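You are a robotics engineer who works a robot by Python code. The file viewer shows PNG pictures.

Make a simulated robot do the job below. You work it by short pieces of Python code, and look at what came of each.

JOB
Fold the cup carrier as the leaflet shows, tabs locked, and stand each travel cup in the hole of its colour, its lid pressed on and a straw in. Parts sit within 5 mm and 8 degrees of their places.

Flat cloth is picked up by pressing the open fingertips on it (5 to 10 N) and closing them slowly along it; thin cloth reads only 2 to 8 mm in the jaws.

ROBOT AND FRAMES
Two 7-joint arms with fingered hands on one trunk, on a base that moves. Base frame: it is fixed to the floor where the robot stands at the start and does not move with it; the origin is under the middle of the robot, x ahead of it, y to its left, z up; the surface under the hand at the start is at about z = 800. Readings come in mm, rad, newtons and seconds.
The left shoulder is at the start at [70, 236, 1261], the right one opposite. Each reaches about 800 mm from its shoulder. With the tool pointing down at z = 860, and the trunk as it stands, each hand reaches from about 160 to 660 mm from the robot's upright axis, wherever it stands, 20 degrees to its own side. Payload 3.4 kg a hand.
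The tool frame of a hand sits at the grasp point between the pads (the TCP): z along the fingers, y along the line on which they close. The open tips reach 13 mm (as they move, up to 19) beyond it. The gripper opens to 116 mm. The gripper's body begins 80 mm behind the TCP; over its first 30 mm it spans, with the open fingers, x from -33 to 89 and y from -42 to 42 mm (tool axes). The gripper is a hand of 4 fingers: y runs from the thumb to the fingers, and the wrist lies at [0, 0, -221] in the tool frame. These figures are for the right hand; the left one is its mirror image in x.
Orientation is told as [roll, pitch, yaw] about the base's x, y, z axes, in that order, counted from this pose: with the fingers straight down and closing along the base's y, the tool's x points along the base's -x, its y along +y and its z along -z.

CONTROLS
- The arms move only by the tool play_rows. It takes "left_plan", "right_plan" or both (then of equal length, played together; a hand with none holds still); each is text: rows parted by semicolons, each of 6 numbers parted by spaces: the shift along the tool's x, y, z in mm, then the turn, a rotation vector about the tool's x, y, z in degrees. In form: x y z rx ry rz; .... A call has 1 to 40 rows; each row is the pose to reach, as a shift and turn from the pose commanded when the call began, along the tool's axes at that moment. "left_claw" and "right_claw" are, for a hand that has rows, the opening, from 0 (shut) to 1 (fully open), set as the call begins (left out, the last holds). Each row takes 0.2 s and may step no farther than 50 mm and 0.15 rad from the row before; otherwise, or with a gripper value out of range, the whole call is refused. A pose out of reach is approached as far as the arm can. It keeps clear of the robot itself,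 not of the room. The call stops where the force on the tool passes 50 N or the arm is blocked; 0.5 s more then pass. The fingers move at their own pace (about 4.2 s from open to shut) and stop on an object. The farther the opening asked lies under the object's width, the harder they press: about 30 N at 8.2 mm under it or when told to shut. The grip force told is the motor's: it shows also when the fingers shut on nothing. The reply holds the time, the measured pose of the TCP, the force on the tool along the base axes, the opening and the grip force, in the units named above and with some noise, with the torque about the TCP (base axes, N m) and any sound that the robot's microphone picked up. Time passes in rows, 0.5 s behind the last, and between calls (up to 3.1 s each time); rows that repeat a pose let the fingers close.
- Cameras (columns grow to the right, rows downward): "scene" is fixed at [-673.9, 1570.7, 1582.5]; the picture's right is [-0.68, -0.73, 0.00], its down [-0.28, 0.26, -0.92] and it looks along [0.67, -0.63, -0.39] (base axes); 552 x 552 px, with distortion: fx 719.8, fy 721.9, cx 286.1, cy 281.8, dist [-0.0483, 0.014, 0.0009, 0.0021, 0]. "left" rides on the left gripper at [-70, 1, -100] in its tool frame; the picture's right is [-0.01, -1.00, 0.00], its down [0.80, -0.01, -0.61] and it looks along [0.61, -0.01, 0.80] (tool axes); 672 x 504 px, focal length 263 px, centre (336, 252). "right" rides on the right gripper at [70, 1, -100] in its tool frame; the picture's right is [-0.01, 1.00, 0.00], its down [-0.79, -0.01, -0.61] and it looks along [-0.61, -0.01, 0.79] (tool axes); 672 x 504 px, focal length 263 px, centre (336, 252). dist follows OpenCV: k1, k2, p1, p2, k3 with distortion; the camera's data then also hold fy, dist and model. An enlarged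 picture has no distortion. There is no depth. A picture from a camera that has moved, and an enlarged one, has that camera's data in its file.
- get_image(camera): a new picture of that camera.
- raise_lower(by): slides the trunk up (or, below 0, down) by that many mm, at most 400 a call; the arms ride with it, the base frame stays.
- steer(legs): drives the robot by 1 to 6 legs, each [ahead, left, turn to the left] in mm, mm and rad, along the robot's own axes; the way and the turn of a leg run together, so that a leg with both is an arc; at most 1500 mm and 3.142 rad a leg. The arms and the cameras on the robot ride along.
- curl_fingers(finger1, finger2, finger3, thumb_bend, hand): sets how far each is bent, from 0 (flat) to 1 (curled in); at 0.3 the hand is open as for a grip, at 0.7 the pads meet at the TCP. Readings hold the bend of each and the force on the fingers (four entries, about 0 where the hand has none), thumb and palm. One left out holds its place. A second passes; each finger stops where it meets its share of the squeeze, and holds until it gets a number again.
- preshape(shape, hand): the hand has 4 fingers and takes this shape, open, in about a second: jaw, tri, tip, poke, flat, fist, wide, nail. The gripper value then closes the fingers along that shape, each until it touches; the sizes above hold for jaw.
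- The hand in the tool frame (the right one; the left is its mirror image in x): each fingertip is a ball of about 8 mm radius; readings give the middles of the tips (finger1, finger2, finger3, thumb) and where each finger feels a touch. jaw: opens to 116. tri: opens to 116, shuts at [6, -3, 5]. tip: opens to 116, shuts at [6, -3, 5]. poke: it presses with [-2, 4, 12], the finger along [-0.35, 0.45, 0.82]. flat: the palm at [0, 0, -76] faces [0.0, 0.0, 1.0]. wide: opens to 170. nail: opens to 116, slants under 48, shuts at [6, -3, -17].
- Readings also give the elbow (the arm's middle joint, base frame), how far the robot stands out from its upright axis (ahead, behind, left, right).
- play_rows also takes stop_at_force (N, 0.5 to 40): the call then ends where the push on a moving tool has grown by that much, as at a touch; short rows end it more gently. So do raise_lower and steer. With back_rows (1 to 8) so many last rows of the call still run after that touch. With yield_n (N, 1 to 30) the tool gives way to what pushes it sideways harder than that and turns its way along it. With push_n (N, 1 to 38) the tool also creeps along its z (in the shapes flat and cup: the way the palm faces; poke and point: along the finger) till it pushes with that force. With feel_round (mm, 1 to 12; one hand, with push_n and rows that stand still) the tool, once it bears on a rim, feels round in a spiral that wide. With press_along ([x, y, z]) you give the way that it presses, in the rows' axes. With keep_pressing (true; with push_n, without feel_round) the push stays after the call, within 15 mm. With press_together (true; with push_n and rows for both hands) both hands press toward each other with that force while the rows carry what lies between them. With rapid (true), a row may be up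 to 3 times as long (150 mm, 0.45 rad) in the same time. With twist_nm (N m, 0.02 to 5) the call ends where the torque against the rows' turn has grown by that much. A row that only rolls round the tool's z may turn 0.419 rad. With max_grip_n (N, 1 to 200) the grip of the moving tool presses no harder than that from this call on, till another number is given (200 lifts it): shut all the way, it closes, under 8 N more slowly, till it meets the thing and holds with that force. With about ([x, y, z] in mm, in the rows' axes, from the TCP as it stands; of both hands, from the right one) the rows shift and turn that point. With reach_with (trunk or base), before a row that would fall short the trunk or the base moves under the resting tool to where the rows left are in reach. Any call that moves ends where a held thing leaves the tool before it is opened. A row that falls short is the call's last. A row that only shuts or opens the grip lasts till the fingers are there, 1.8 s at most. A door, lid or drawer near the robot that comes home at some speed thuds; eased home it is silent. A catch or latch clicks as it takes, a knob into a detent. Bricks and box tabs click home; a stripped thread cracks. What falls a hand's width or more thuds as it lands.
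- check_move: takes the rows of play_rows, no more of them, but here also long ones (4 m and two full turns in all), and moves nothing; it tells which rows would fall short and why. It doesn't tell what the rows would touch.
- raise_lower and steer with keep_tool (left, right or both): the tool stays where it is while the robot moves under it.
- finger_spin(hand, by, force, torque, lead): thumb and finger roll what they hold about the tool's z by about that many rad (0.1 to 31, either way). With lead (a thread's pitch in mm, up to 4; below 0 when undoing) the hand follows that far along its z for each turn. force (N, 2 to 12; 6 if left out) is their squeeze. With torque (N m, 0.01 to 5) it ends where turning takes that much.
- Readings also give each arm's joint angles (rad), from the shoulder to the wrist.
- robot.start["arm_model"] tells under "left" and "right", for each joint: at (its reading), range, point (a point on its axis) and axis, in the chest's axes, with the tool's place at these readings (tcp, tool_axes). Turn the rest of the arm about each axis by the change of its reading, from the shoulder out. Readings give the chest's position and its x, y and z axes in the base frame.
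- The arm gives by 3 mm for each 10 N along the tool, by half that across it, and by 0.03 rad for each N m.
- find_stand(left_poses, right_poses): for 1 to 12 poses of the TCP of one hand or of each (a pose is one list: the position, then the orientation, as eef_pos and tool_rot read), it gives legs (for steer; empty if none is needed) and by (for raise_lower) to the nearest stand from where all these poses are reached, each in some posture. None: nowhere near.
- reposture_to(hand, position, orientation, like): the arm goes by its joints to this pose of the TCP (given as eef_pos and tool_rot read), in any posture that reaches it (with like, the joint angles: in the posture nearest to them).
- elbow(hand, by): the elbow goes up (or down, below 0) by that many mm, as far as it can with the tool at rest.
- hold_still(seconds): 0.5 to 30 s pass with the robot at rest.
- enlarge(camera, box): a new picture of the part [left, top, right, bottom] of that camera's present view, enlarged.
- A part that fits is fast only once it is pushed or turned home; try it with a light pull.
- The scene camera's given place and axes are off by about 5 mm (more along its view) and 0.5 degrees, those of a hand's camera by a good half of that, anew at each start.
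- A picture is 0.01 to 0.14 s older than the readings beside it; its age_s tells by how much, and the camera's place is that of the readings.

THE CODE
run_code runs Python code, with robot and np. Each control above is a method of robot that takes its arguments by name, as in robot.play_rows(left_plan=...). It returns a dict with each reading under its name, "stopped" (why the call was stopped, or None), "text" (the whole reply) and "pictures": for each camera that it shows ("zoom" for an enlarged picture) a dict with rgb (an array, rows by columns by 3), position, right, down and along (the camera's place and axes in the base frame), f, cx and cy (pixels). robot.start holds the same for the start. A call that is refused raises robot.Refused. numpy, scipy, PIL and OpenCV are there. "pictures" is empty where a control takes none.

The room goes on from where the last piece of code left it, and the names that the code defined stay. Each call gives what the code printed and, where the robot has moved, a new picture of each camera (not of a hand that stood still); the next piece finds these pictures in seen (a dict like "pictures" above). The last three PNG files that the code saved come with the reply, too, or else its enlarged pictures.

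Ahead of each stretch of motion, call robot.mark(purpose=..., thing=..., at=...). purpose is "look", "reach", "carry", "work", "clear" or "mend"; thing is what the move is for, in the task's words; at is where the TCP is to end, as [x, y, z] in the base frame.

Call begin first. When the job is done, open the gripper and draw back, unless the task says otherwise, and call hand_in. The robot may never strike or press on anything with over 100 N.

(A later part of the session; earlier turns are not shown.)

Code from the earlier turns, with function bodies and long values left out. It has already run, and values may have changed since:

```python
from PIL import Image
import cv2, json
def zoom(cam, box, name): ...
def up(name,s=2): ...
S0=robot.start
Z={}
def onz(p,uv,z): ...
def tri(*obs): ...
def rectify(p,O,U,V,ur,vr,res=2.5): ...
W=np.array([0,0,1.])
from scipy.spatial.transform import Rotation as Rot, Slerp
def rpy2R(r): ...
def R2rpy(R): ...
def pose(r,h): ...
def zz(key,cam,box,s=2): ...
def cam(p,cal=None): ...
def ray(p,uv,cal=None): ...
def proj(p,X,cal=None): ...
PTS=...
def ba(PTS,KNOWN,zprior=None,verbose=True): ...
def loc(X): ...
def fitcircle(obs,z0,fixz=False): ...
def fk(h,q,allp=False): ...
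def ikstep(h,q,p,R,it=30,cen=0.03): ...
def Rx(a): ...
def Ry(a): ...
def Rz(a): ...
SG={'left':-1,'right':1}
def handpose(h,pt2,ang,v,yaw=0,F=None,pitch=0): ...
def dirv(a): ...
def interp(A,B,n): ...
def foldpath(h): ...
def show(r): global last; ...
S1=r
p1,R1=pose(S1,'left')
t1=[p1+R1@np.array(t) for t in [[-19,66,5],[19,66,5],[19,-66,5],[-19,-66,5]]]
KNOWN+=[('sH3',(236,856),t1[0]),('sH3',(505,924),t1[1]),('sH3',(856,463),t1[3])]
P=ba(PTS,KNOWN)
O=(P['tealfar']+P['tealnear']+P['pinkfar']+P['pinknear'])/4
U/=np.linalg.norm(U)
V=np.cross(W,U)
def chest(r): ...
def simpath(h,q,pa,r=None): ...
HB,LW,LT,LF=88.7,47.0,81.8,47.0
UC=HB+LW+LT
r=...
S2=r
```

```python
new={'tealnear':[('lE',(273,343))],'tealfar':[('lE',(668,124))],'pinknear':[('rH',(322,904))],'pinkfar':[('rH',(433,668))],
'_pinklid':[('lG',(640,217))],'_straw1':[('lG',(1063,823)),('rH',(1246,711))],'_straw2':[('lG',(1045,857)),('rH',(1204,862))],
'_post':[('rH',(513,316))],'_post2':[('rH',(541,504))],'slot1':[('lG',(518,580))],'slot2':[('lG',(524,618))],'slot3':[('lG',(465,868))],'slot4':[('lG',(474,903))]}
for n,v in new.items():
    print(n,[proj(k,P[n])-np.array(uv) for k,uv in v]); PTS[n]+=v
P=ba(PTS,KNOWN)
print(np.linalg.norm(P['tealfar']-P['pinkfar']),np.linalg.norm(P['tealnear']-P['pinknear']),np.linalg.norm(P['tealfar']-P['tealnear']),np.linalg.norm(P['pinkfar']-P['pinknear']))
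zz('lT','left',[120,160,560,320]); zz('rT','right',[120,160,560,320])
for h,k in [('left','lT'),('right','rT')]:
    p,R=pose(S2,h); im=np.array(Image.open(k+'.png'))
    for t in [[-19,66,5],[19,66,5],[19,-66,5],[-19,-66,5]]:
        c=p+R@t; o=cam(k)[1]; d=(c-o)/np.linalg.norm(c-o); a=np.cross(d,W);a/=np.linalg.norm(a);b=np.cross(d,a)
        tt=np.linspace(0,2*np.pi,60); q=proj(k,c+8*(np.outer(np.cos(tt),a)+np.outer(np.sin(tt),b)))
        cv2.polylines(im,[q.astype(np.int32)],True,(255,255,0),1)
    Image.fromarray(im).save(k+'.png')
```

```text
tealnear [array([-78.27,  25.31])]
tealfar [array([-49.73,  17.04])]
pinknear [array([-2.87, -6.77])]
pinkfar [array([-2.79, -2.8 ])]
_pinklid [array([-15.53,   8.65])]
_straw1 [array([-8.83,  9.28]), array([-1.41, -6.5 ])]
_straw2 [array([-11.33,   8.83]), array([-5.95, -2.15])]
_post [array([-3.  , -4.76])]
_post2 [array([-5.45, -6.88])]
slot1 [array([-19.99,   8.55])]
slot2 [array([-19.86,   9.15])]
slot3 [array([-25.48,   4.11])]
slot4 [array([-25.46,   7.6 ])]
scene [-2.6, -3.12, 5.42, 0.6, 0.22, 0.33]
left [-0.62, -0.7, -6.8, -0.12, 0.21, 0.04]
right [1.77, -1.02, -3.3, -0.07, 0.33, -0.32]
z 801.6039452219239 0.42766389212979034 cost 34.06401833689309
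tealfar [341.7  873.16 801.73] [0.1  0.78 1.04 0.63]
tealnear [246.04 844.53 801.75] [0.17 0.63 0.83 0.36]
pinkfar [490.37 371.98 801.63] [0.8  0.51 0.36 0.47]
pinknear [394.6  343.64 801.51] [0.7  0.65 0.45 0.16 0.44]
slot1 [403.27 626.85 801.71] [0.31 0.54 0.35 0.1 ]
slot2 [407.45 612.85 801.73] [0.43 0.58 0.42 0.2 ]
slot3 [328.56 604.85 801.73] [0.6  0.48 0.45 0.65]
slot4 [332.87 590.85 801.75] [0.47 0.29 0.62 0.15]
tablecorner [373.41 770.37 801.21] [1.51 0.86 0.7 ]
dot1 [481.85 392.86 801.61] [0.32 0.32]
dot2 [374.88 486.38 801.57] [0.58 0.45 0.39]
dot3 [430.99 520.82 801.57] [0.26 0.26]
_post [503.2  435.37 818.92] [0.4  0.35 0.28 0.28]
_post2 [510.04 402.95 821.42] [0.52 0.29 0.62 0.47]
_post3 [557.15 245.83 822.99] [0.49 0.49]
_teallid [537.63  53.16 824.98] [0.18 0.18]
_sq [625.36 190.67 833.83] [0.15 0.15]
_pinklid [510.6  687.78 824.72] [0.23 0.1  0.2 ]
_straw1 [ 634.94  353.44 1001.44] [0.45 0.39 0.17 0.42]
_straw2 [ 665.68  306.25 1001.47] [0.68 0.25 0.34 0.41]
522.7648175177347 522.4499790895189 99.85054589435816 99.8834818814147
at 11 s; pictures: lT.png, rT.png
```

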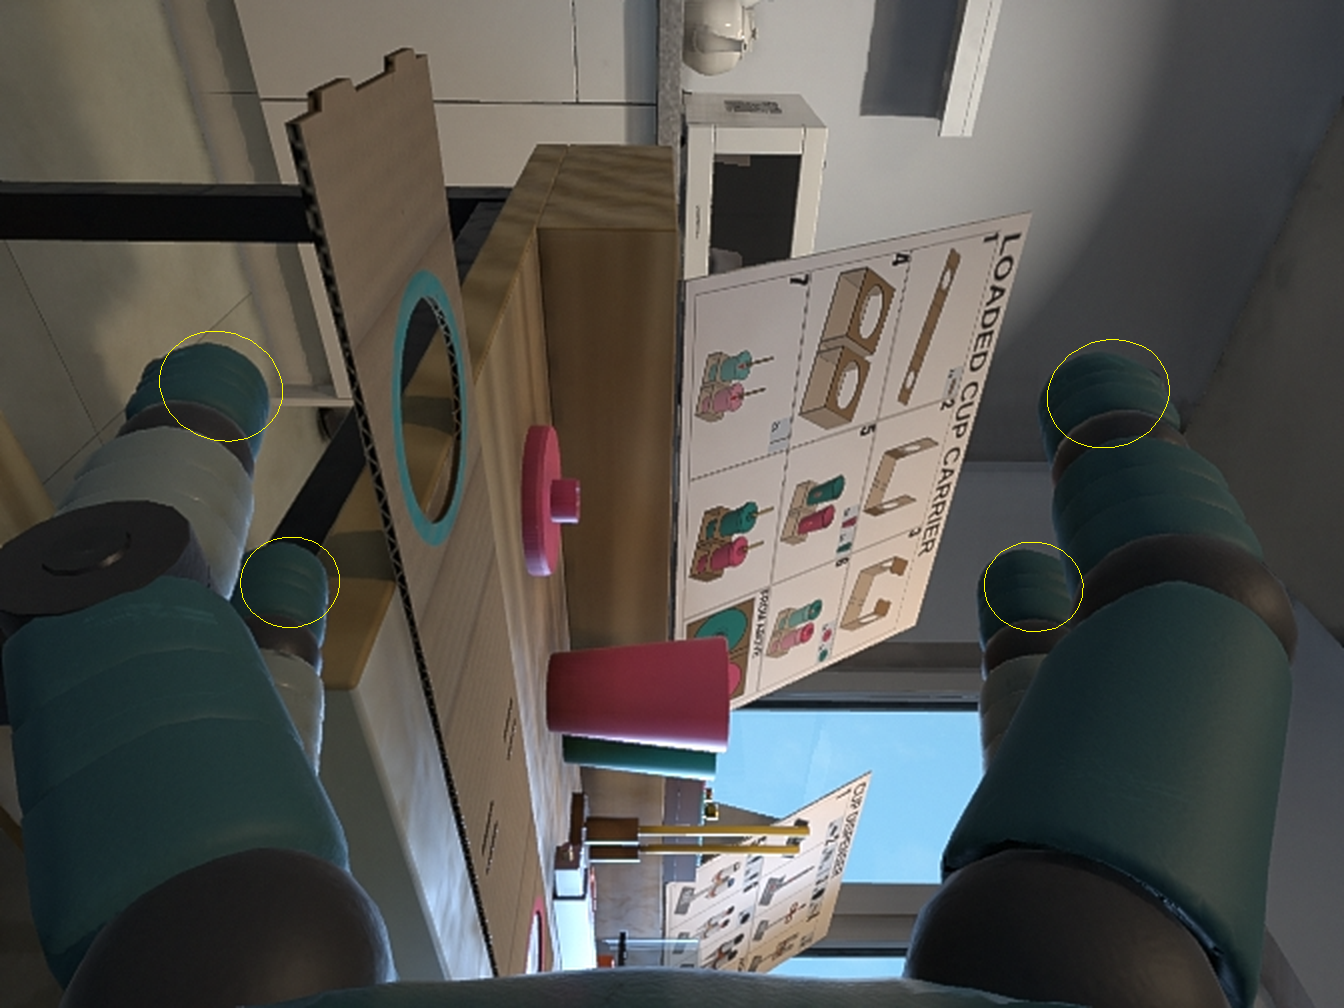

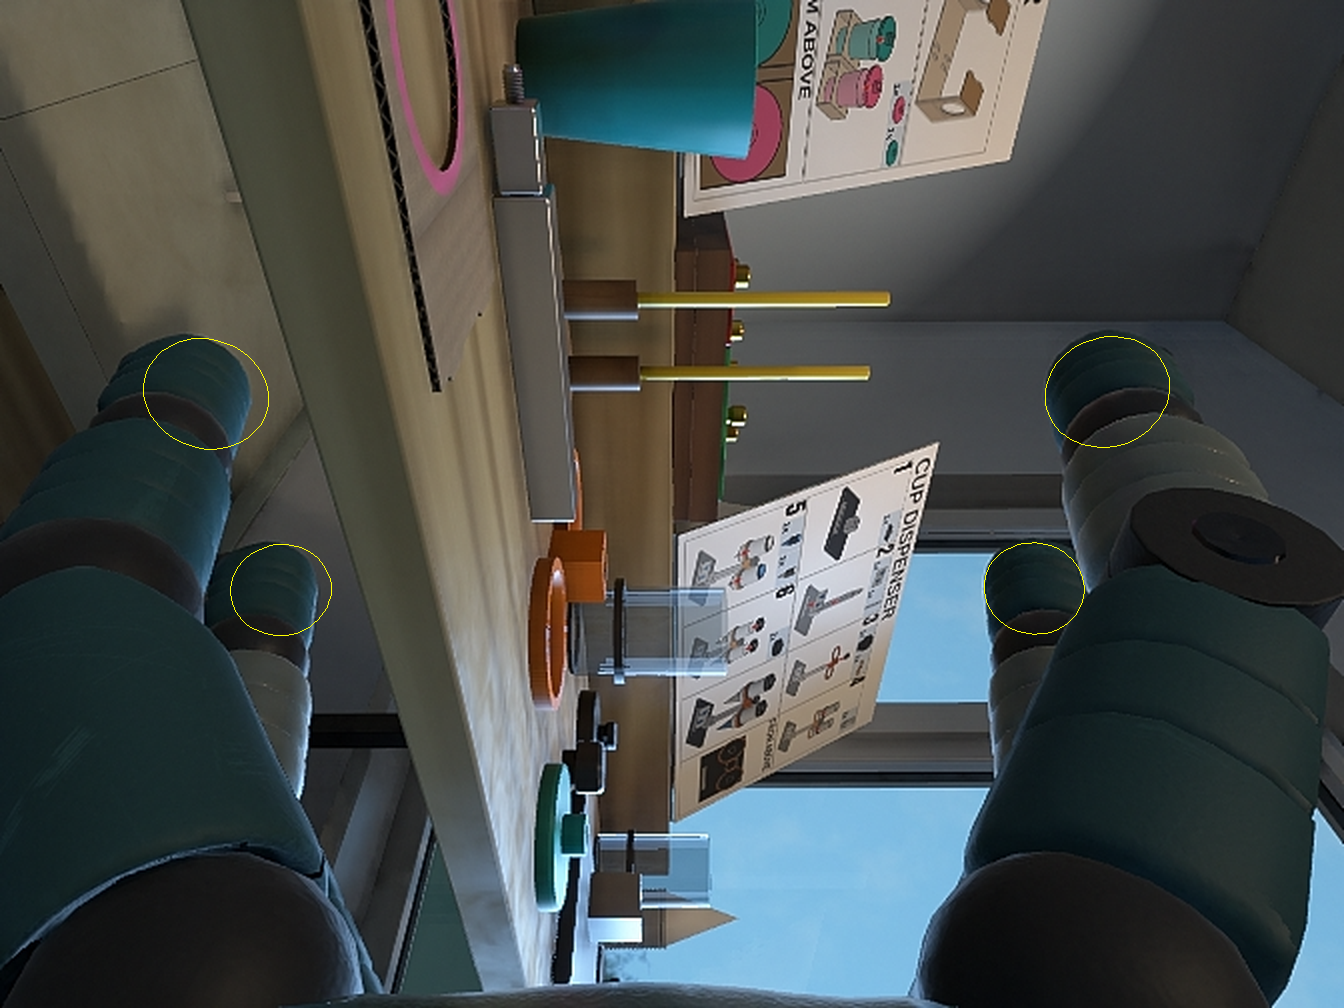

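```python
KN2=[]
for h,k,uvs in [('left','lT',[(208,397),(280,588),(1100,405),(1026,593)]),('right','rT',[(187,389),(267,588),(1109,385),(1033,587)])]:
    p,R=pose(S2,h); T=[p+R@t for t in [[-19,66,5],[19,66,5],[19,-66,5],[-19,-66,5]]]
    for uv in uvs:
        i=np.argmin([np.linalg.norm(proj(k,t)-uv) for t in T]); KN2.append((k,uv,T[i]))
P=ba(PTS,KNOWN+KN2*6)
print(np.linalg.norm(P['tealfar']-P['pinkfar']),np.linalg.norm(P['tealnear']-P['pinknear']),np.linalg.norm(P['tealfar']-P['tealnear']),np.linalg.norm(P['pinkfar']-P['pinknear']))
O=(P['tealfar']+P['tealnear']+P['pinkfar']+P['pinknear'])/4
U=(P['pinkfar']+P['pinknear']-P['tealfar']-P['tealnear']);U[2]=0;U/=np.linalg.norm(U);V=np.cross(W,U);print(O,V)
def onv(p,uv,v):
    o,d=ray(p,uv); return o+d*(v-(o-O)@V)/(d@V)
print(loc(onv('lE',(273,343),-50)),loc(onv('lE',(223,341),-50)),loc(onv('lE',(668,124),50)),loc(onv('lG',(330,390),-50)),loc(onv('lG',(470,1000),-50)),loc(onv('rH',(322,904),-50)),loc(onv('rH',(160,0),-50)))
```

```text
scene [-3.08, -3.09, 6.97, 0.61, 0.24, 0.34]
left [1.33, -2.18, -6.48, -0.25, -0.01, -0.07]
right [3.09, -0.13, -2.01, 0.07, 0.23, -0.35]
z 801.9359065401421 0.3117193929846806 cost 60.64479371428799
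tealfar [341.63 873.25 802.38] [0.19 0.97 1.09 0.74]
tealnear [246.11 844.78 802.61] [0.25 0.68 1.02 0.8 ]
pinkfar [490.48 371.77 801.97] [0.54 0.85 0.6  0.13]
pinknear [394.8  343.67 801.84] [0.58 0.88 0.86 0.89 0.89]
slot1 [403.24 627.06 802.06] [0.4  0.63 0.69 0.54]
slot2 [407.41 613.06 802.08] [0.51 0.69 0.78 0.61]
slot3 [328.65 605.1  802.13] [0.5  0.51 0.62 0.58]
slot4 [332.95 591.1  802.14] [0.35 0.54 0.82 0.48]
tablecorner [373.34 770.41 801.54] [1.55 0.67 0.95]
dot1 [481.93 392.6  801.91] [0.61 0.61]
dot2 [375.12 486.43 801.78] [0.69 0.8  0.29]
dot3 [431.31 520.26 801.87] [0.59 0.59]
_post [503.36 434.98 819.2 ] [0.21 0.6  0.45 0.31]
_post2 [510.15 402.64 821.71] [0.62 0.63 0.6  0.73]
_post3 [557.27 245.77 823.06] [0.44 0.44]
_teallid [537.6   53.6  825.24] [0.08 0.08]
_sq [625.26 190.73 833.93] [0.04 0.04]
_pinklid [509.92 688.13 825.12] [0.12 0.35 0.24]
_straw1 [ 634.78  353.84 1001.3 ] [0.21 1.   0.14 0.85]
_straw2 [ 665.44  306.72 1001.29] [0.31 0.75 0.33 0.67]
523.097360928197 522.7022301064111 99.67175216179055 99.71712623323357
[368.26 608.37 802.2 ] [ 0.96  0.28 -0.  ]
[-261.69  -50.      1.37] [-261.77  -50.     -1.46] [-261.39   50.      0.93] [-149.64  -50.      0.79] [ 25.67 -50.    -0.27] [262.17 -50.    -0.28] [153.37 -50.     0.14]
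at 11 s; pictures: none, as the robot has not moved
```

```python
O[2]=802.7; HB,LW,LT,LF=88.5,46.9,81.6,46.9; UC=HB+LW+LT
print(loc(onz('rC',(0,192),800)),loc(onz('rC',(300,187),800)),loc(onz('rH',(150,560),800)))
def now():
    global last
    r=robot.get_image(camera='scene'); return r
rr=now(); print(list(rr.keys()))
def rows(base,pa):
    p0,R0_=base; out=[]
    for p,R in pa:
        out.append(' '.join('%.3f'%x for x in np.r_[R0_.T@(p-p0),np.degrees(Rot.from_matrix(R0_.T@R).as_rotvec())]))
    return '; '.join(out)
def play(left=None,right=None,lc=None,rc=None,check=False,base={},**kw):
    a={}
    for h,pa,c in (('left',left,lc),('right',right,rc)):
        if pa is not None:
            a[h+'_plan']=rows(base.get(h) or pose(last,h),pa)
            if c is not None and not check: a[h+'_claw']=float(np.clip(c/116,0,1))
    if check:
        r=robot.check_move(**a); print(r['text']); return r
    r=robot.play_rows(**a,**kw); show(r)
    for h,pa in (('left',left),('right',right)):
        if pa is not None:
            p,R=pose(r,h); e=p-pa[-1][0]; w=np.degrees(Rot.from_matrix(R@pa[-1][1].T).as_rotvec())
            print(h,'err',np.array([e@U,e@V,e[2]]),np.array([w@U,w@V,w[2]]))
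    return r
def ss(t): t=np.clip(t,0,1); return t*t*(3-2*t)
ts=np.linspace(0,1,15)[1:]
pl=[handpose('left',(UC,70*(1-ss(t/.7))),0,-105+67*ss((t-.2)/.8)) for t in ts]
pr=[handpose('right',(UC,70*(1-ss(t/.7))),0,-170+66*ss((t-.2)/.8)) for t in ts]
play(pl,pr,check=True)
```

```text
[257.68 -82.97  -2.7 ] [189.28 -83.79  -2.7 ] [202.91 -83.65  -2.7 ]
['stopped', 'text', 'taken', 'pictures']
every row is in reach
left fingertips at the last pose, as now bent (base frame): [[264.0, 824.0, 735.0], [274.0, 787.0, 735.0], [275.0, 787.0, 867.0], [264.0, 824.0, 867.0]]
right fingertips at the last pose, as now bent (base frame): [[324.0, 391.0, 867.0], [334.0, 354.0, 867.0], [335.0, 355.0, 735.0], [324.0, 391.0, 735.0]]
at 11 s; pictures: scene
```

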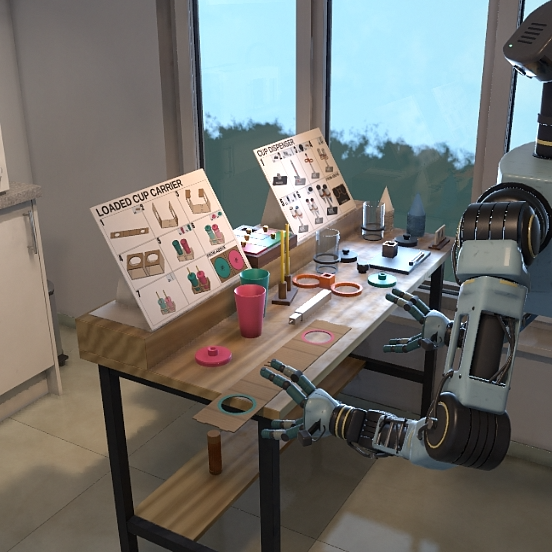

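```python
robot.mark(purpose='reach',thing='cup carrier',at=pl[-1][0].tolist())
r=play(pl,pr,lc=22,rc=26); print(r['left_fingertips'],r['right_fingertips'])
zz('s1','scene',[185,310,365,490])
```

```text
t 14.8 stopped None base [-175.4, 446.0, 0.29] chest [-175.7, 445.6, 1260.1]
left uvw [-218.71  -43.74   -0.5 ] F [-1.05  0.31 -0.4 ] M [0.   0.04 0.  ] w 21.7 g 0.1 [0.0, 0.0, 0.0, 0.0, 0.0, 0.0] q [0.086, 0.456, -0.862, 1.162, 1.309, 0.866, 2.505]
right uvw [ 213.03 -109.8    -2.  ] F [ 0.48 -0.14  1.5 ] M [-0.01 -0.01 -0.01] w 26.2 g 0.1 [0.0, 0.1, 0.0, 0.0, 0.0, 0.0] q [-0.026, 0.557, -0.969, 1.335, -1.752, -1.007, 2.423]
left joints allow a turn about the tool's z of [6.283, -0.524]
right joints allow a turn about the tool's z of [0.524, -5.934]
left err [-1.71 -0.74  1.  ] [0.07 0.   0.04]
right err [-3.97 -0.8  -0.5 ] [-0.1   0.   -0.04]
[[-19.2, 19.0, 5.4], [19.1, 18.1, 5.5], [19.0, -18.5, 4.9], [-19.0, -19.6, 4.7]] [[19.3, 20.2, 5.5], [-19.2, 20.0, 5.3], [-18.4, -21.6, 5.3], [18.9, -21.3, 3.9]]
at 15 s; pictures: scene, right, left, s1.png
```

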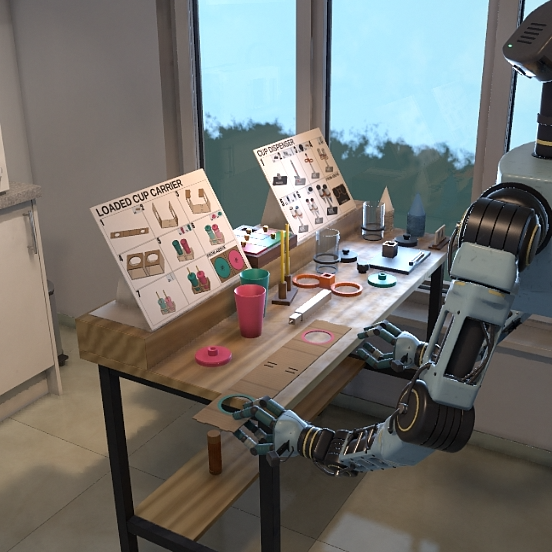

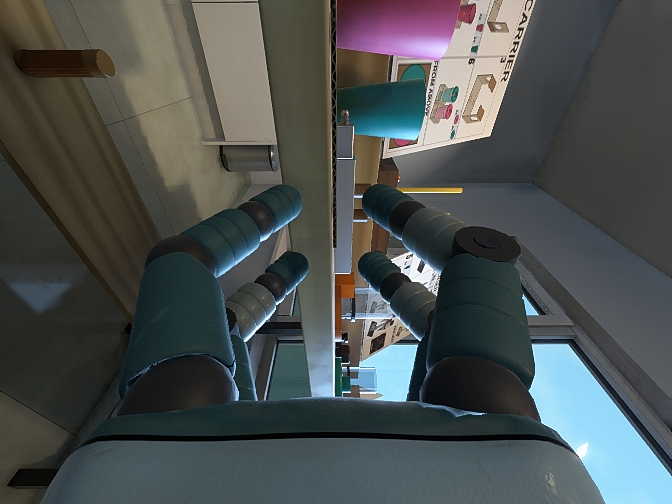

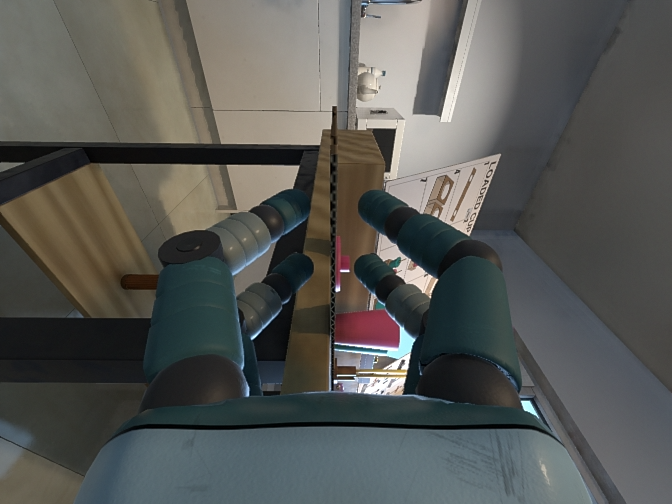

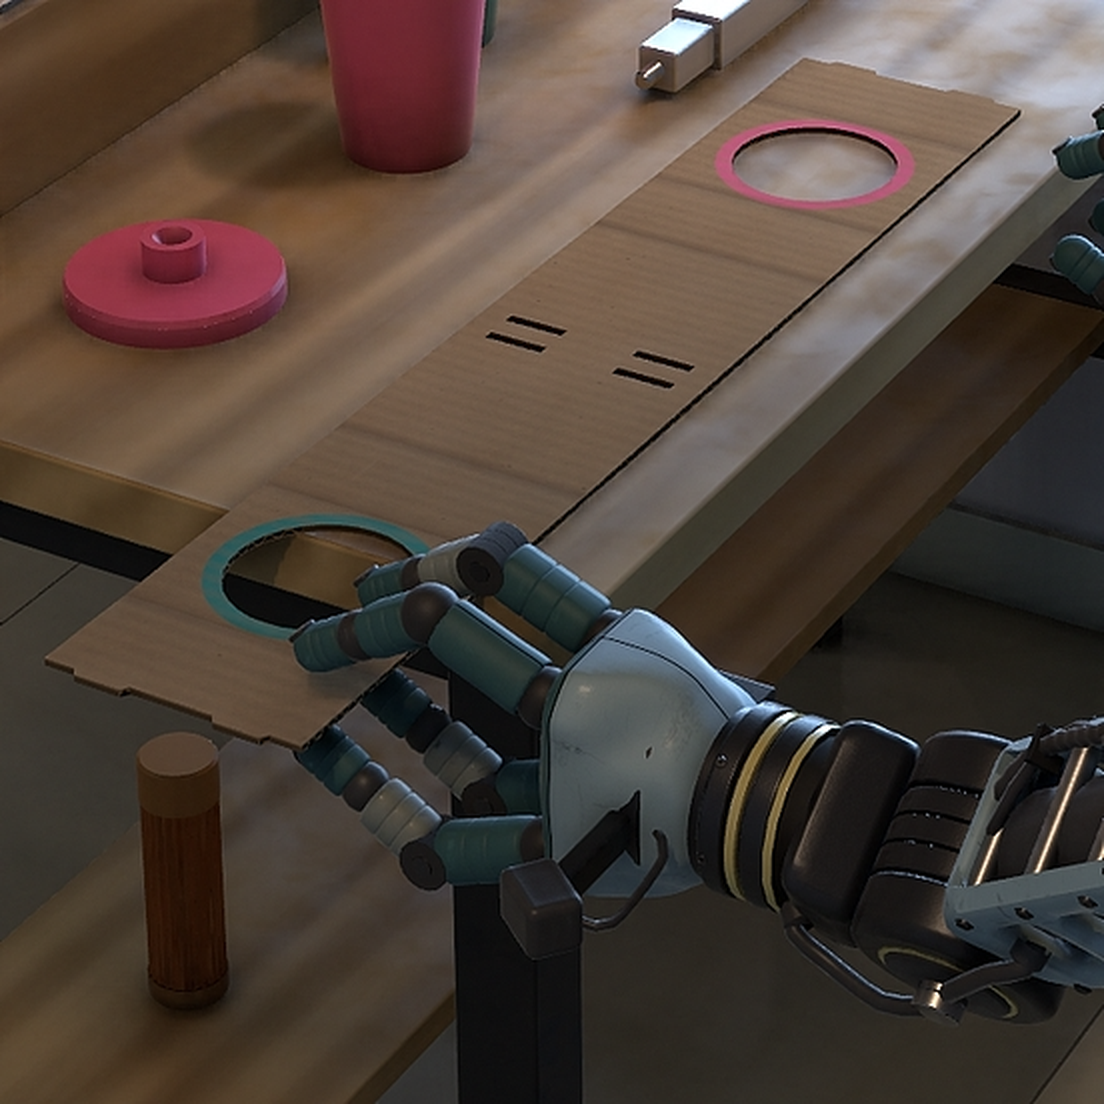

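```python
CT={}
for h in SG:
    acc=[]
    for rr in (S0,S1,S2):
        if h in rr['pictures']:
            c=rr['pictures'][h];p,R=pose(rr,h);acc.append((R.T@(c['position']-p),R.T@np.stack([c['right'],c['down'],c['along']],1)))
    print([a[0] for a in acc]); CT[h]=(np.mean([a[0] for a in acc],0),Rot.from_matrix([a[1] for a in acc]).mean().as_matrix())
def campose(c,h):
    R=Rot.from_matrix(np.stack([c['right'],c['down'],c['along']],1)@CT[h][1].T).as_matrix(); return c['position']-R@CT[h][0],R
for i in range(3):
    for h in SG:
        c=robot.get_image(camera=h)['pictures'][h]; print(h,loc(campose(c,h)[0]))
zz('l1','left',[265,160,405,300]);zz('r1','right',[265,160,405,300])
```

```text
[array([-71.  ,   0.5 , -98.87])]
[array([ 68.59,  -0.66, -97.56])]
left [-215.26  -43.34   -2.08]
right [ 212.19 -110.67   -1.77]
left [-215.26  -43.34   -2.08]
right [ 212.19 -110.67   -1.77]
left [-215.26  -43.34   -2.08]
right [ 212.19 -110.67   -1.77]
at 15 s; pictures: l1.png, r1.png
```

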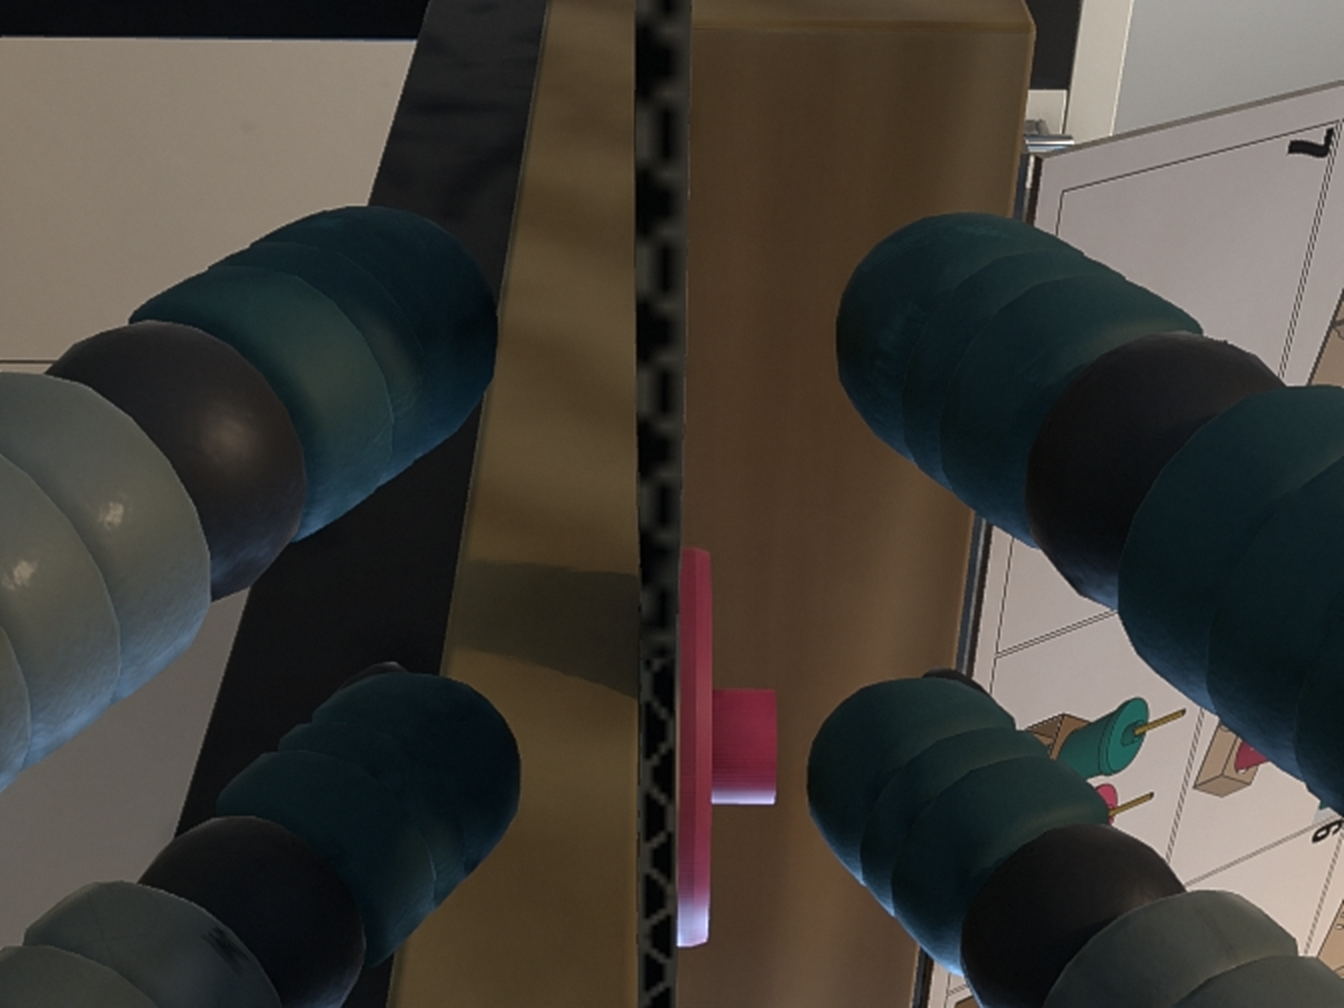

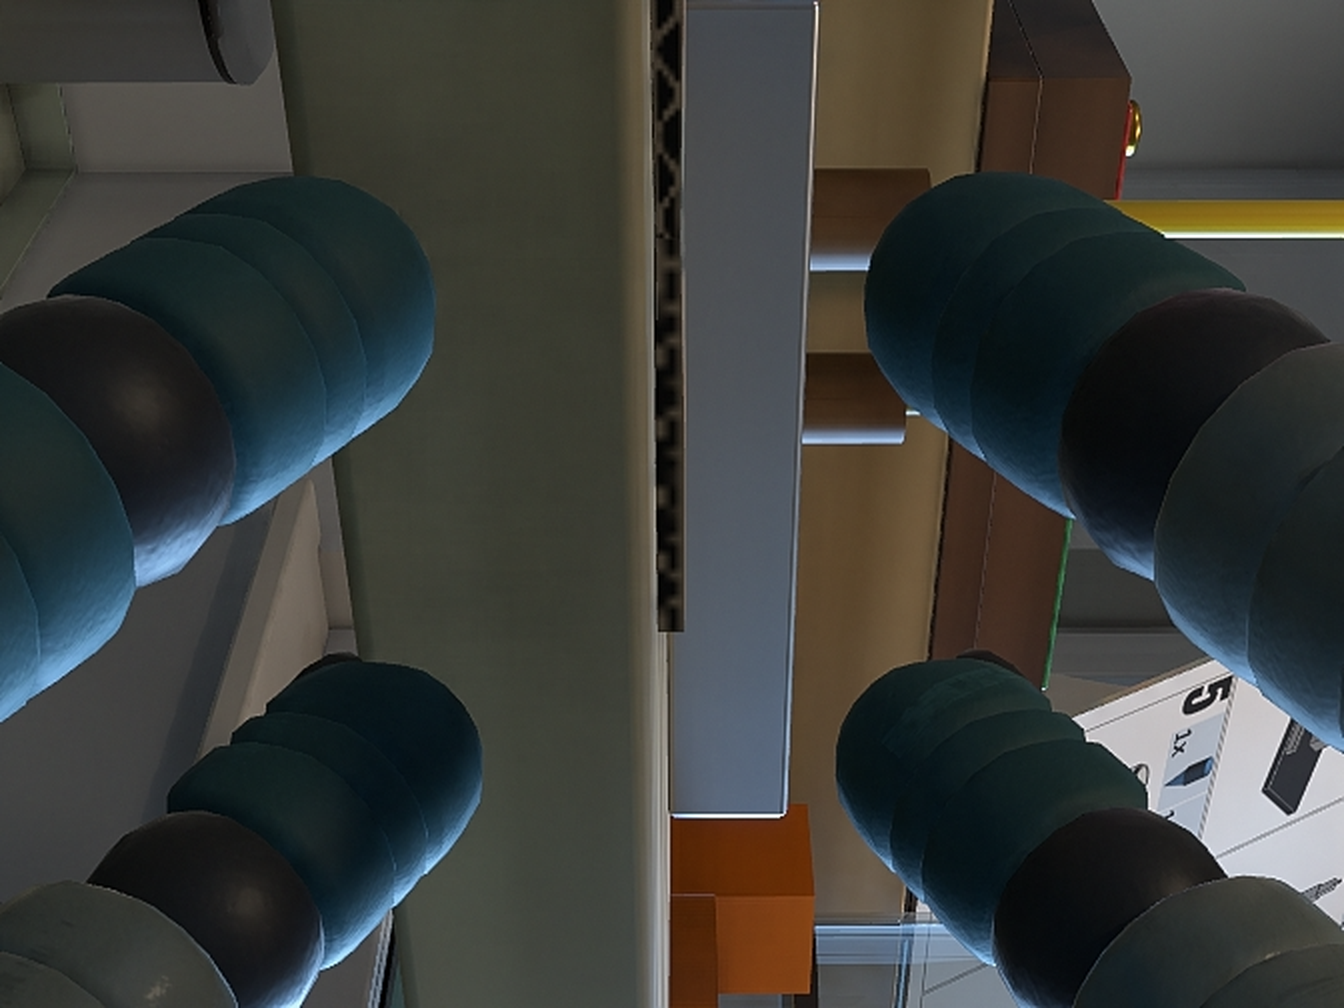

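```python
S3=r
print(r['pictures'].keys())
for h,L in [('left',[(S0,'lA'),(S2,'lE'),(S3,'l1')]),('right',[(S0,'rA'),(S1,'rC'),(S2,'rH'),(S3,'r1')])]:
    for rr,k in L:
        for c in [Z[k]]+([rr['pictures'][h]] if h in rr['pictures'] else []):
            p,R=pose(rr,h);print(h,k,R.T@(c['position']-p),np.degrees(Rot.from_matrix(R.T@np.stack([c['right'],c['down'],c['along']],1)@CT[h][1].T).as_rotvec()))
        Cp,Cr=chest(rr);T,RT=fk(h,rr[h+'_joint angles']);print('   fk-read',Cp+Cr@T-p)
```

```text
dict_keys([])
left lA [-71.     0.5  -98.87] [-0. -0.  0.]
left lA [-71.     0.5  -98.87] [-0. -0.  0.]
   fk-read [-3.99 -2.51  1.5 ]
left lE [-69.45   1.48 -99.11] [-0.06 -0.12  0.02]
   fk-read [-2.44 -0.92  0.63]
left l1 [-67.41   1.88 -98.57] [-0.06 -0.08  0.08]
   fk-read [-1.66 -2.23  1.76]
right rA [ 68.59  -0.66 -97.56] [ 0. -0.  0.]
right rA [ 68.59  -0.66 -97.56] [ 0. -0.  0.]
   fk-read [-3.31 -2.63  1.39]
right rC [ 70.36  -0.08 -96.56] [0.05 0.16 0.05]
   fk-read [-1.76 -2.03  0.34]
right rH [  71.02   -1.41 -100.05] [0.1  0.12 0.11]
   fk-read [-2.16  0.04 -0.18]
right r1 [ 69.14  -0.18 -98.63] [0.1  0.17 0.07]
   fk-read [-1.63 -1.99  1.04]
at 15 s; pictures: none, as the robot has not moved
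```

```python
Uo=np.array([493.09+397.2-343.92-248.09,370.75+342.47-873.39-844.34,0]);Uo/=np.linalg.norm(Uo);Fo=(np.array([370.58,607.74,799.33-1.5]),Uo,np.cross(W,Uo))
CMD={}
for h,v,pa in [('left',-105,pl),('right',-170,pr)]:
    p0,R0_=handpose(h,(217.5,70),0,v,F=Fo); pm,Rm=pose(S2,h)
    CMD[h]=(p0+R0_@Rm.T@(pa[-1][0]-pm),R0_@Rm.T@pa[-1][1]); print(h,loc(CMD[h][0]))
_play=play
def play(left=None,right=None,lc=None,rc=None,check=False,**kw):
    r=_play(left,right,lc,rc,check,base=CMD,**kw)
    if not check:
        for h,pa in (('left',left),('right',right)):
            if pa is not None: CMD[h]=pa[-1] if (r['stopped'] is None and 'push_n' not in kw and 'yield_n' not in kw) else pose(r,h)
    return r
g=handpose('left',(UC,-.3),0,-38)
robot.mark(purpose='reach',thing='cup carrier',at=g[0].tolist())
r=play([g]*4,lc=0,max_grip_n=20)
if 0.5<r['left_width']<5 or sum(r['left_finger forces'])>10:
    pl=[handpose('left',(UC,-.3),0,-38-66*ss(t)) for t in np.linspace(0,1,9)[1:]]
    pr=interp(CMD['right'],handpose('right',(UC,.5),0,-104),8)
    robot.mark(purpose='carry',thing='cup carrier',at=pl[-1][0].tolist())
    r=play(pl,pr)
zz('s1','scene',[200,310,400,510])
```

```text
left [-217.37  -43.98   -1.65]
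right [ 214.8  -109.48   -1.45]
t 16.2 stopped None base [-175.4, 446.0, 0.29] chest [-175.7, 445.5, 1260.1]
left uvw [-216.74  -43.07   -0.9 ] F [ 0.3 -0.4  0.8] M [ 0.02 -0.02  0.03] w 0.0 g 19.9 [17.9, 16.6, 16.9, 0.1, 17.8, 0.0] q [0.087, 0.454, -0.864, 1.157, 1.307, 0.866, 2.508]
right uvw [ 212.95 -110.09   -1.9 ] F [ 0.17 -0.47 -0.3 ] M [ 0.01  0.01 -0.02] w 26.2 g 0.0 [0.1, 0.0, 0.0, 0.0, 0.1, 0.0] q [-0.028, 0.557, -0.969, 1.335, -1.752, -1.007, 2.421]
left_mean force [0.13, -0.11, 0.01]
left_touch [[-19.5, 2.0, 4.5], [18.8, 2.1, 3.7], [19.0, -1.3, 4.4], [-19.6, -1.3, 3.5]]
right_mean force [-0.01, -0.17, 0.34]
left joints allow a turn about the tool's z of [6.283, -0.524]
left err [ 0.26 -0.07  0.9 ] [0.07 0.   0.04]
t 18.3 stopped None base [-175.4, 446.0, 0.29] chest [-176.1, 445.5, 1259.7]
left uvw [-217.38 -109.54   -2.9 ] F [ 0.01 -0.32  1.2 ] M [ 0.03 -0.07  0.04] w 0.0 g 20.4 [19.9, 17.5, 19.5, 0.0, 19.0, 0.1] q [-0.075, 0.541, -0.883, 1.332, 1.321, 0.969, 2.454]
right uvw [ 216.  -108.6   -1.5] F [-0.29  0.09  0.7 ] M [ 0.   -0.03  0.  ] w 26.2 g 0.0 [0.0, 0.0, 0.0, 0.0, 0.0, 0.0] q [-0.028, 0.564, -0.965, 1.342, -1.749, -1.002, 2.423]
left_touch [[-19.3, 2.7, 3.9], [17.4, 1.8, 4.6], [18.4, -0.1, 4.2], [-18.7, -1.2, 4.7]]
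left joints allow a turn about the tool's z of [6.283, -0.524]
right joints allow a turn about the tool's z of [0.524, -5.934]
left err [-0.38 -0.54 -1.1 ] [ 0.13 -0.06  0.16]
right err [-1.   0.4 -0.5] [-0.1   0.   -0.04]
at 18 s; pictures: scene, left, s1.png
```

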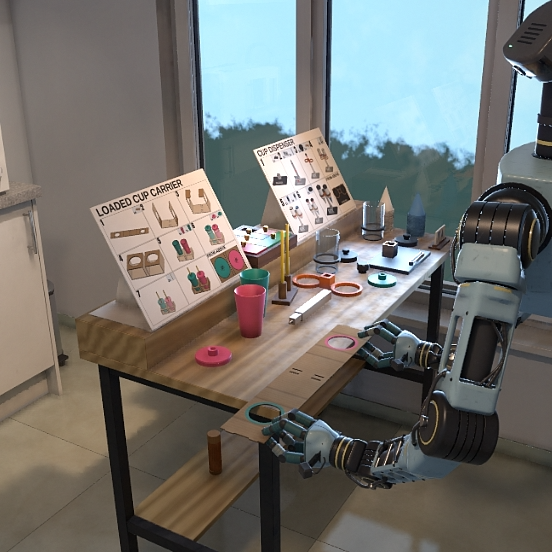

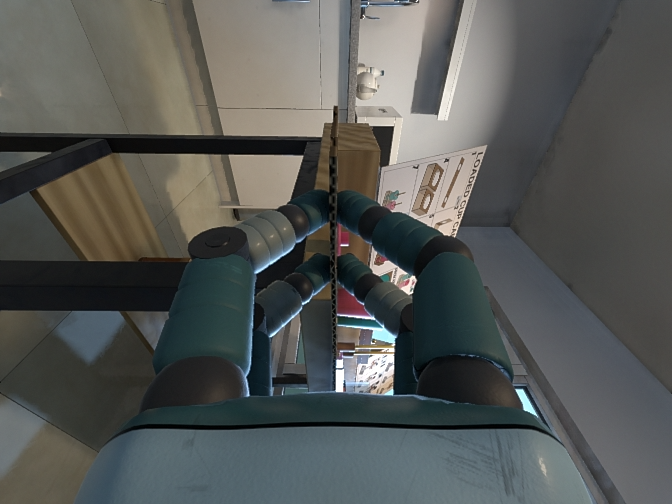

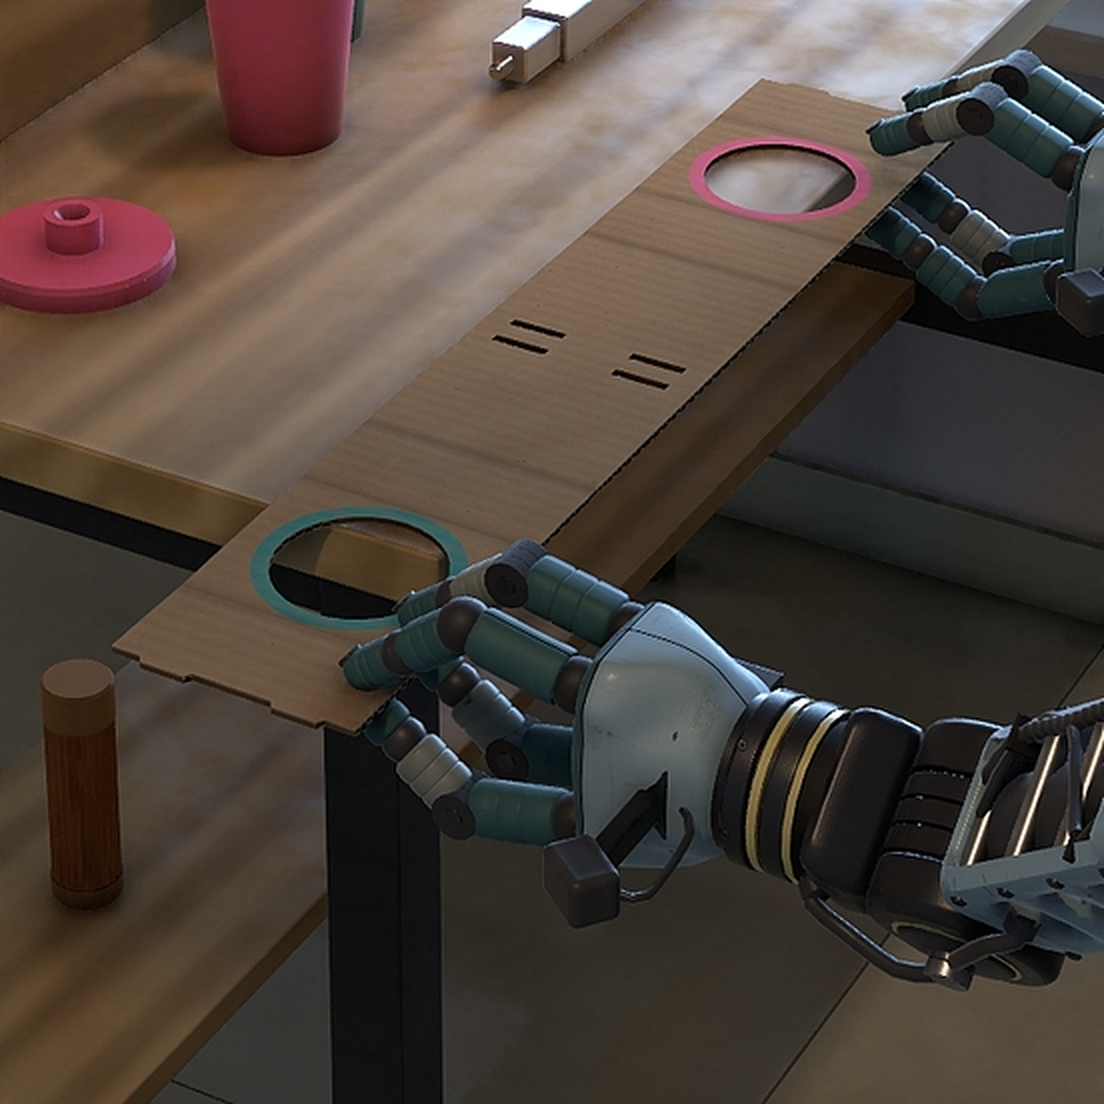

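```python
for n,uv,uv0 in [('tealfar',(112,646),(45,812)),('pinkfar',(763,79),(806,210)),('tealnear',(357,731),(303,899)),('slot1',(496,338),(489,488)),('slot4',(683,371),(691,522))]:
    print(n,loc(onz('s1',uv,O[2])),loc(onz('s1',uv,O[2]))-loc(onz('sA',uv0,O[2])))
def arc(h,t,vv,lift=0): return handpose(h,np.array([HB,lift])+(LW+LT)*dirv(t),t,vv)
pa={h:[arc(h,t,-104+32*ss((t-35)/55)) for t in np.arange(5,91,5)] for h in SG}
play(pa['left'],pa['right'],check=True)
# test of the later poses
for yaw in (10,15):
    pb={h:[arc(h,45,-100),arc(h,90,-72)]+[handpose(h,np.array([HB,LW])+40.4*dirv(t),t,-70,yaw) for t in range(90,186,5)] for h in SG}
    play(pb['left'],pb['right'],check=True)
pb={h:[arc(h,45,-100),arc(h,90,-72)]+interp(arc(h,90,-72),handpose(h,(HB-17,100),152,-72),10) for h in SG}
play(pb['left'],pb['right'],check=True)
```

```text
tealfar [-262.6   -17.81    0.  ] [ -0.51 -67.11   0.  ]
pinkfar [262.15 -12.53   0.  ] [  1.08 -61.55   0.  ]
tealnear [-263.41 -118.87    0.  ] [ -1.65 -68.72   0.  ]
slot1 [ -6.47 -25.86   0.  ] [  1.69 -64.06   0.  ]
slot4 [   7.08 -103.03    0.  ] [  0.76 -64.52   0.  ]
every row is in reach
left fingertips at the last pose, as now bent (base frame): [[271.0, 679.0, 949.0], [271.0, 678.0, 911.0], [275.0, 667.0, 911.0], [275.0, 667.0, 949.0]]
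right fingertips at the last pose, as now bent (base frame): [[318.0, 523.0, 911.0], [318.0, 523.0, 949.0], [330.0, 483.0, 949.0], [329.0, 483.0, 911.0]]
left hand would fall short: row 22 (row 22: joint 7 at its end (1 is at the shoulder); short by 1.0 mm and 1.972 rad; another posture of the arm reaches the last pose; with reach_with the robot looks for a place from which the rows are in reach)
right hand would fall short: row 22 (row 22: joint 7 at its end (1 is at the shoulder); short by 1.0 mm and 1.972 rad; another posture of the arm reaches the last pose; with reach_with the robot looks for a place from which the rows are in reach)
left fingertips at the last pose, as now bent (base frame): [[289.0, 615.0, 850.0], [284.0, 653.0, 852.0], [284.0, 654.0, 840.0], [288.0, 616.0, 837.0]]
right fingertips at the last pose, as now bent (base frame): [[324.0, 524.0, 825.0], [307.0, 557.0, 822.0], [306.0, 561.0, 864.0], [322.0, 527.0, 867.0]]
left hand would fall short: row 22 (row 22: joint 7 at its end (1 is at the shoulder); short by 1.0 mm and 1.885 rad; another posture of the arm reaches the last pose; with reach_with the robot looks for a place from which the rows are in reach)
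right hand would fall short: row 22 (row 22: joint 7 at its end (1 is at the shoulder); short by 1.0 mm and 1.885 rad; another posture of the arm reaches the last pose; with reach_with the robot looks for a place from which the rows are in reach)
left fingertips at the last pose, as now bent (base frame): [[287.0, 615.0, 850.0], [286.0, 653.0, 852.0], [286.0, 654.0, 840.0], [287.0, 616.0, 837.0]]
right fingertips at the last pose, as now bent (base frame): [[325.0, 524.0, 825.0], [305.0, 557.0, 822.0], [304.0, 560.0, 864.0], [323.0, 527.0, 867.0]]
every row is in reach
left fingertips at the last pose, as now bent (base frame): [[282.0, 643.0, 916.0], [272.0, 675.0, 898.0], [274.0, 669.0, 887.0], [284.0, 637.0, 905.0]]
right fingertips at the last pose, as now bent (base frame): [[322.0, 513.0, 874.0], [312.0, 545.0, 892.0], [318.0, 526.0, 929.0], [326.0, 494.0, 911.0]]
at 18 s; pictures: scene
```

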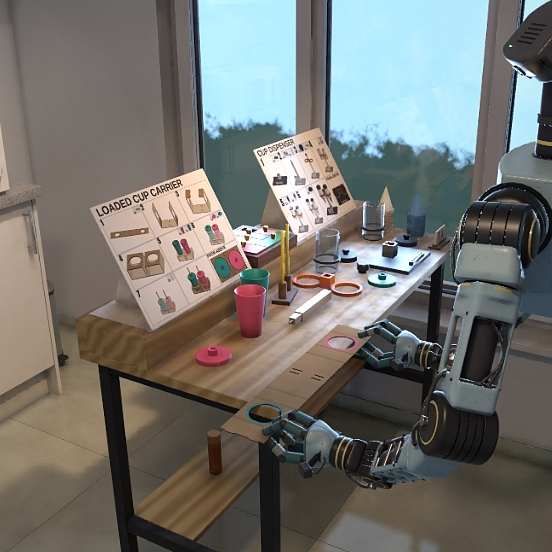

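```python
U1=Rz(.58)@U;V1=np.cross(W,U1)
def FR(v,u=0,w=0): return (O-1.5*W+V*(-65)+V1*(v+65)+U1*u+W*w,U1,V1)
g=handpose('right',(UC,.3),0,-38,F=FR(-65))
robot.mark(purpose='reach',thing='cup carrier',at=g[0].tolist())
r=play(right=[g]*5,rc=0,max_grip_n=20)
def rel(A,B): return (A[1].T@(B[0]-A[0]),A[1].T@B[1])
def comp(A,T): return (A[0]+A[1]@T[0],A[1]@T[1])
TG={h:rel(handpose(h,(UC,0),0,-38,F=FR(-65)),CMD[h]) for h in SG}; print([TG[h][0] for h in SG])
def arc(h,t): return comp(handpose(h,np.array([HB,0])+(LW+LT)*dirv(t),t,-38,F=FR(-65+31*ss((t-40)/50),w=1.0*np.sin(np.radians(2*t)))),TG[h])
if sum(r['right_finger forces'])>20:
    robot.mark(purpose='work',thing='cup carrier',at=arc('right',90)[0].tolist())
    T=[1.5,5,10,15,20,25,30,35,40,44,46]
    r=play([arc('left',t) for t in T],[arc('right',t) for t in T])
zz('s1','scene',[200,280,400,480])
```

```text
t 19.9 stopped None base [-175.4, 446.0, 0.29] chest [-176.1, 445.5, 1259.7]
left uvw [-217.31 -109.66   -3.  ] F [0.53 0.37 0.7 ] M [ 0.03 -0.09  0.04] w 0.0 g 20.0 [19.7, 17.4, 19.5, 0.1, 18.7, 0.0] q [-0.075, 0.541, -0.883, 1.332, 1.321, 0.969, 2.454]
right uvw [ 216.71 -104.43   -0.3 ] F [-0.58  1.21  0.2 ] M [ 0.    0.   -0.03] w 0.1 g 19.4 [12.9, 12.8, 13.2, 0.0, 12.6, 0.0] q [-0.017, 0.567, -0.967, 1.335, -1.751, -0.991, 2.433]
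left_mean force [0.39, 0.67, 1.13]
left_touch [[-18.7, 2.1, 3.1], [17.9, 2.1, 4.0], [19.4, -1.2, 4.0], [-18.6, -0.4, 3.6]]
right_mean force [-0.25, -0.04, 0.17]
right_touch [[19.3, 1.7, 4.7], [-19.4, 0.6, 4.9], [-18.9, -1.6, 5.1], [18.9, -1.9, 4.1]]
right joints allow a turn about the tool's z of [0.524, -5.934]
right err [-0.71  1.37  0.9 ] [-0.22  0.06 -0.05]
[array([-0.43,  0.3 ,  1.2 ]), array([0. , 0.3, 0. ])]
t 22.8 stopped None base [-175.4, 446.0, 0.29] chest [-175.8, 443.6, 1261.4]
left uvw [-178.52 -107.93   91.6 ] F [-1.6  -0.46 -0.1 ] M [-0.01  0.09 -0.01] w 0.0 g 20.1 [18.6, 20.2, 17.5, 0.0, 19.9, 0.0] q [-0.232, 0.578, -0.726, 1.796, 1.524, 0.84, 1.222]
right uvw [ 177.56 -103.87   92.1 ] F [ 2.07 -0.41  0.3 ] M [ 0.04 -0.08 -0.07] w 0.1 g 20.5 [16.9, 20.0, 18.9, 0.1, 19.5, 0.1] q [-0.133, 0.634, -0.85, 1.778, -1.557, -0.911, 1.229]
left_touch [[-19.3, 1.9, 4.4], [18.2, 1.7, 4.0], [18.1, -0.8, 4.1], [-19.5, -0.9, 4.1]]
right_touch [[17.3, 0.9, 4.1], [-19.1, 0.3, 4.5], [-18.8, -1.6, 4.9], [19.2, -2.5, 3.9]]
left joints allow a turn about the tool's z of [4.189, -1.745]
right joints allow a turn about the tool's z of [1.745, -4.189]
left err [-0.65 -0.56 -0.44] [-0.09  0.01  0.22]
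right err [-0.41  1.1  -0.04] [-0.03 -0.07 -0.02]
at 23 s; pictures: scene, right, left, s1.png
```

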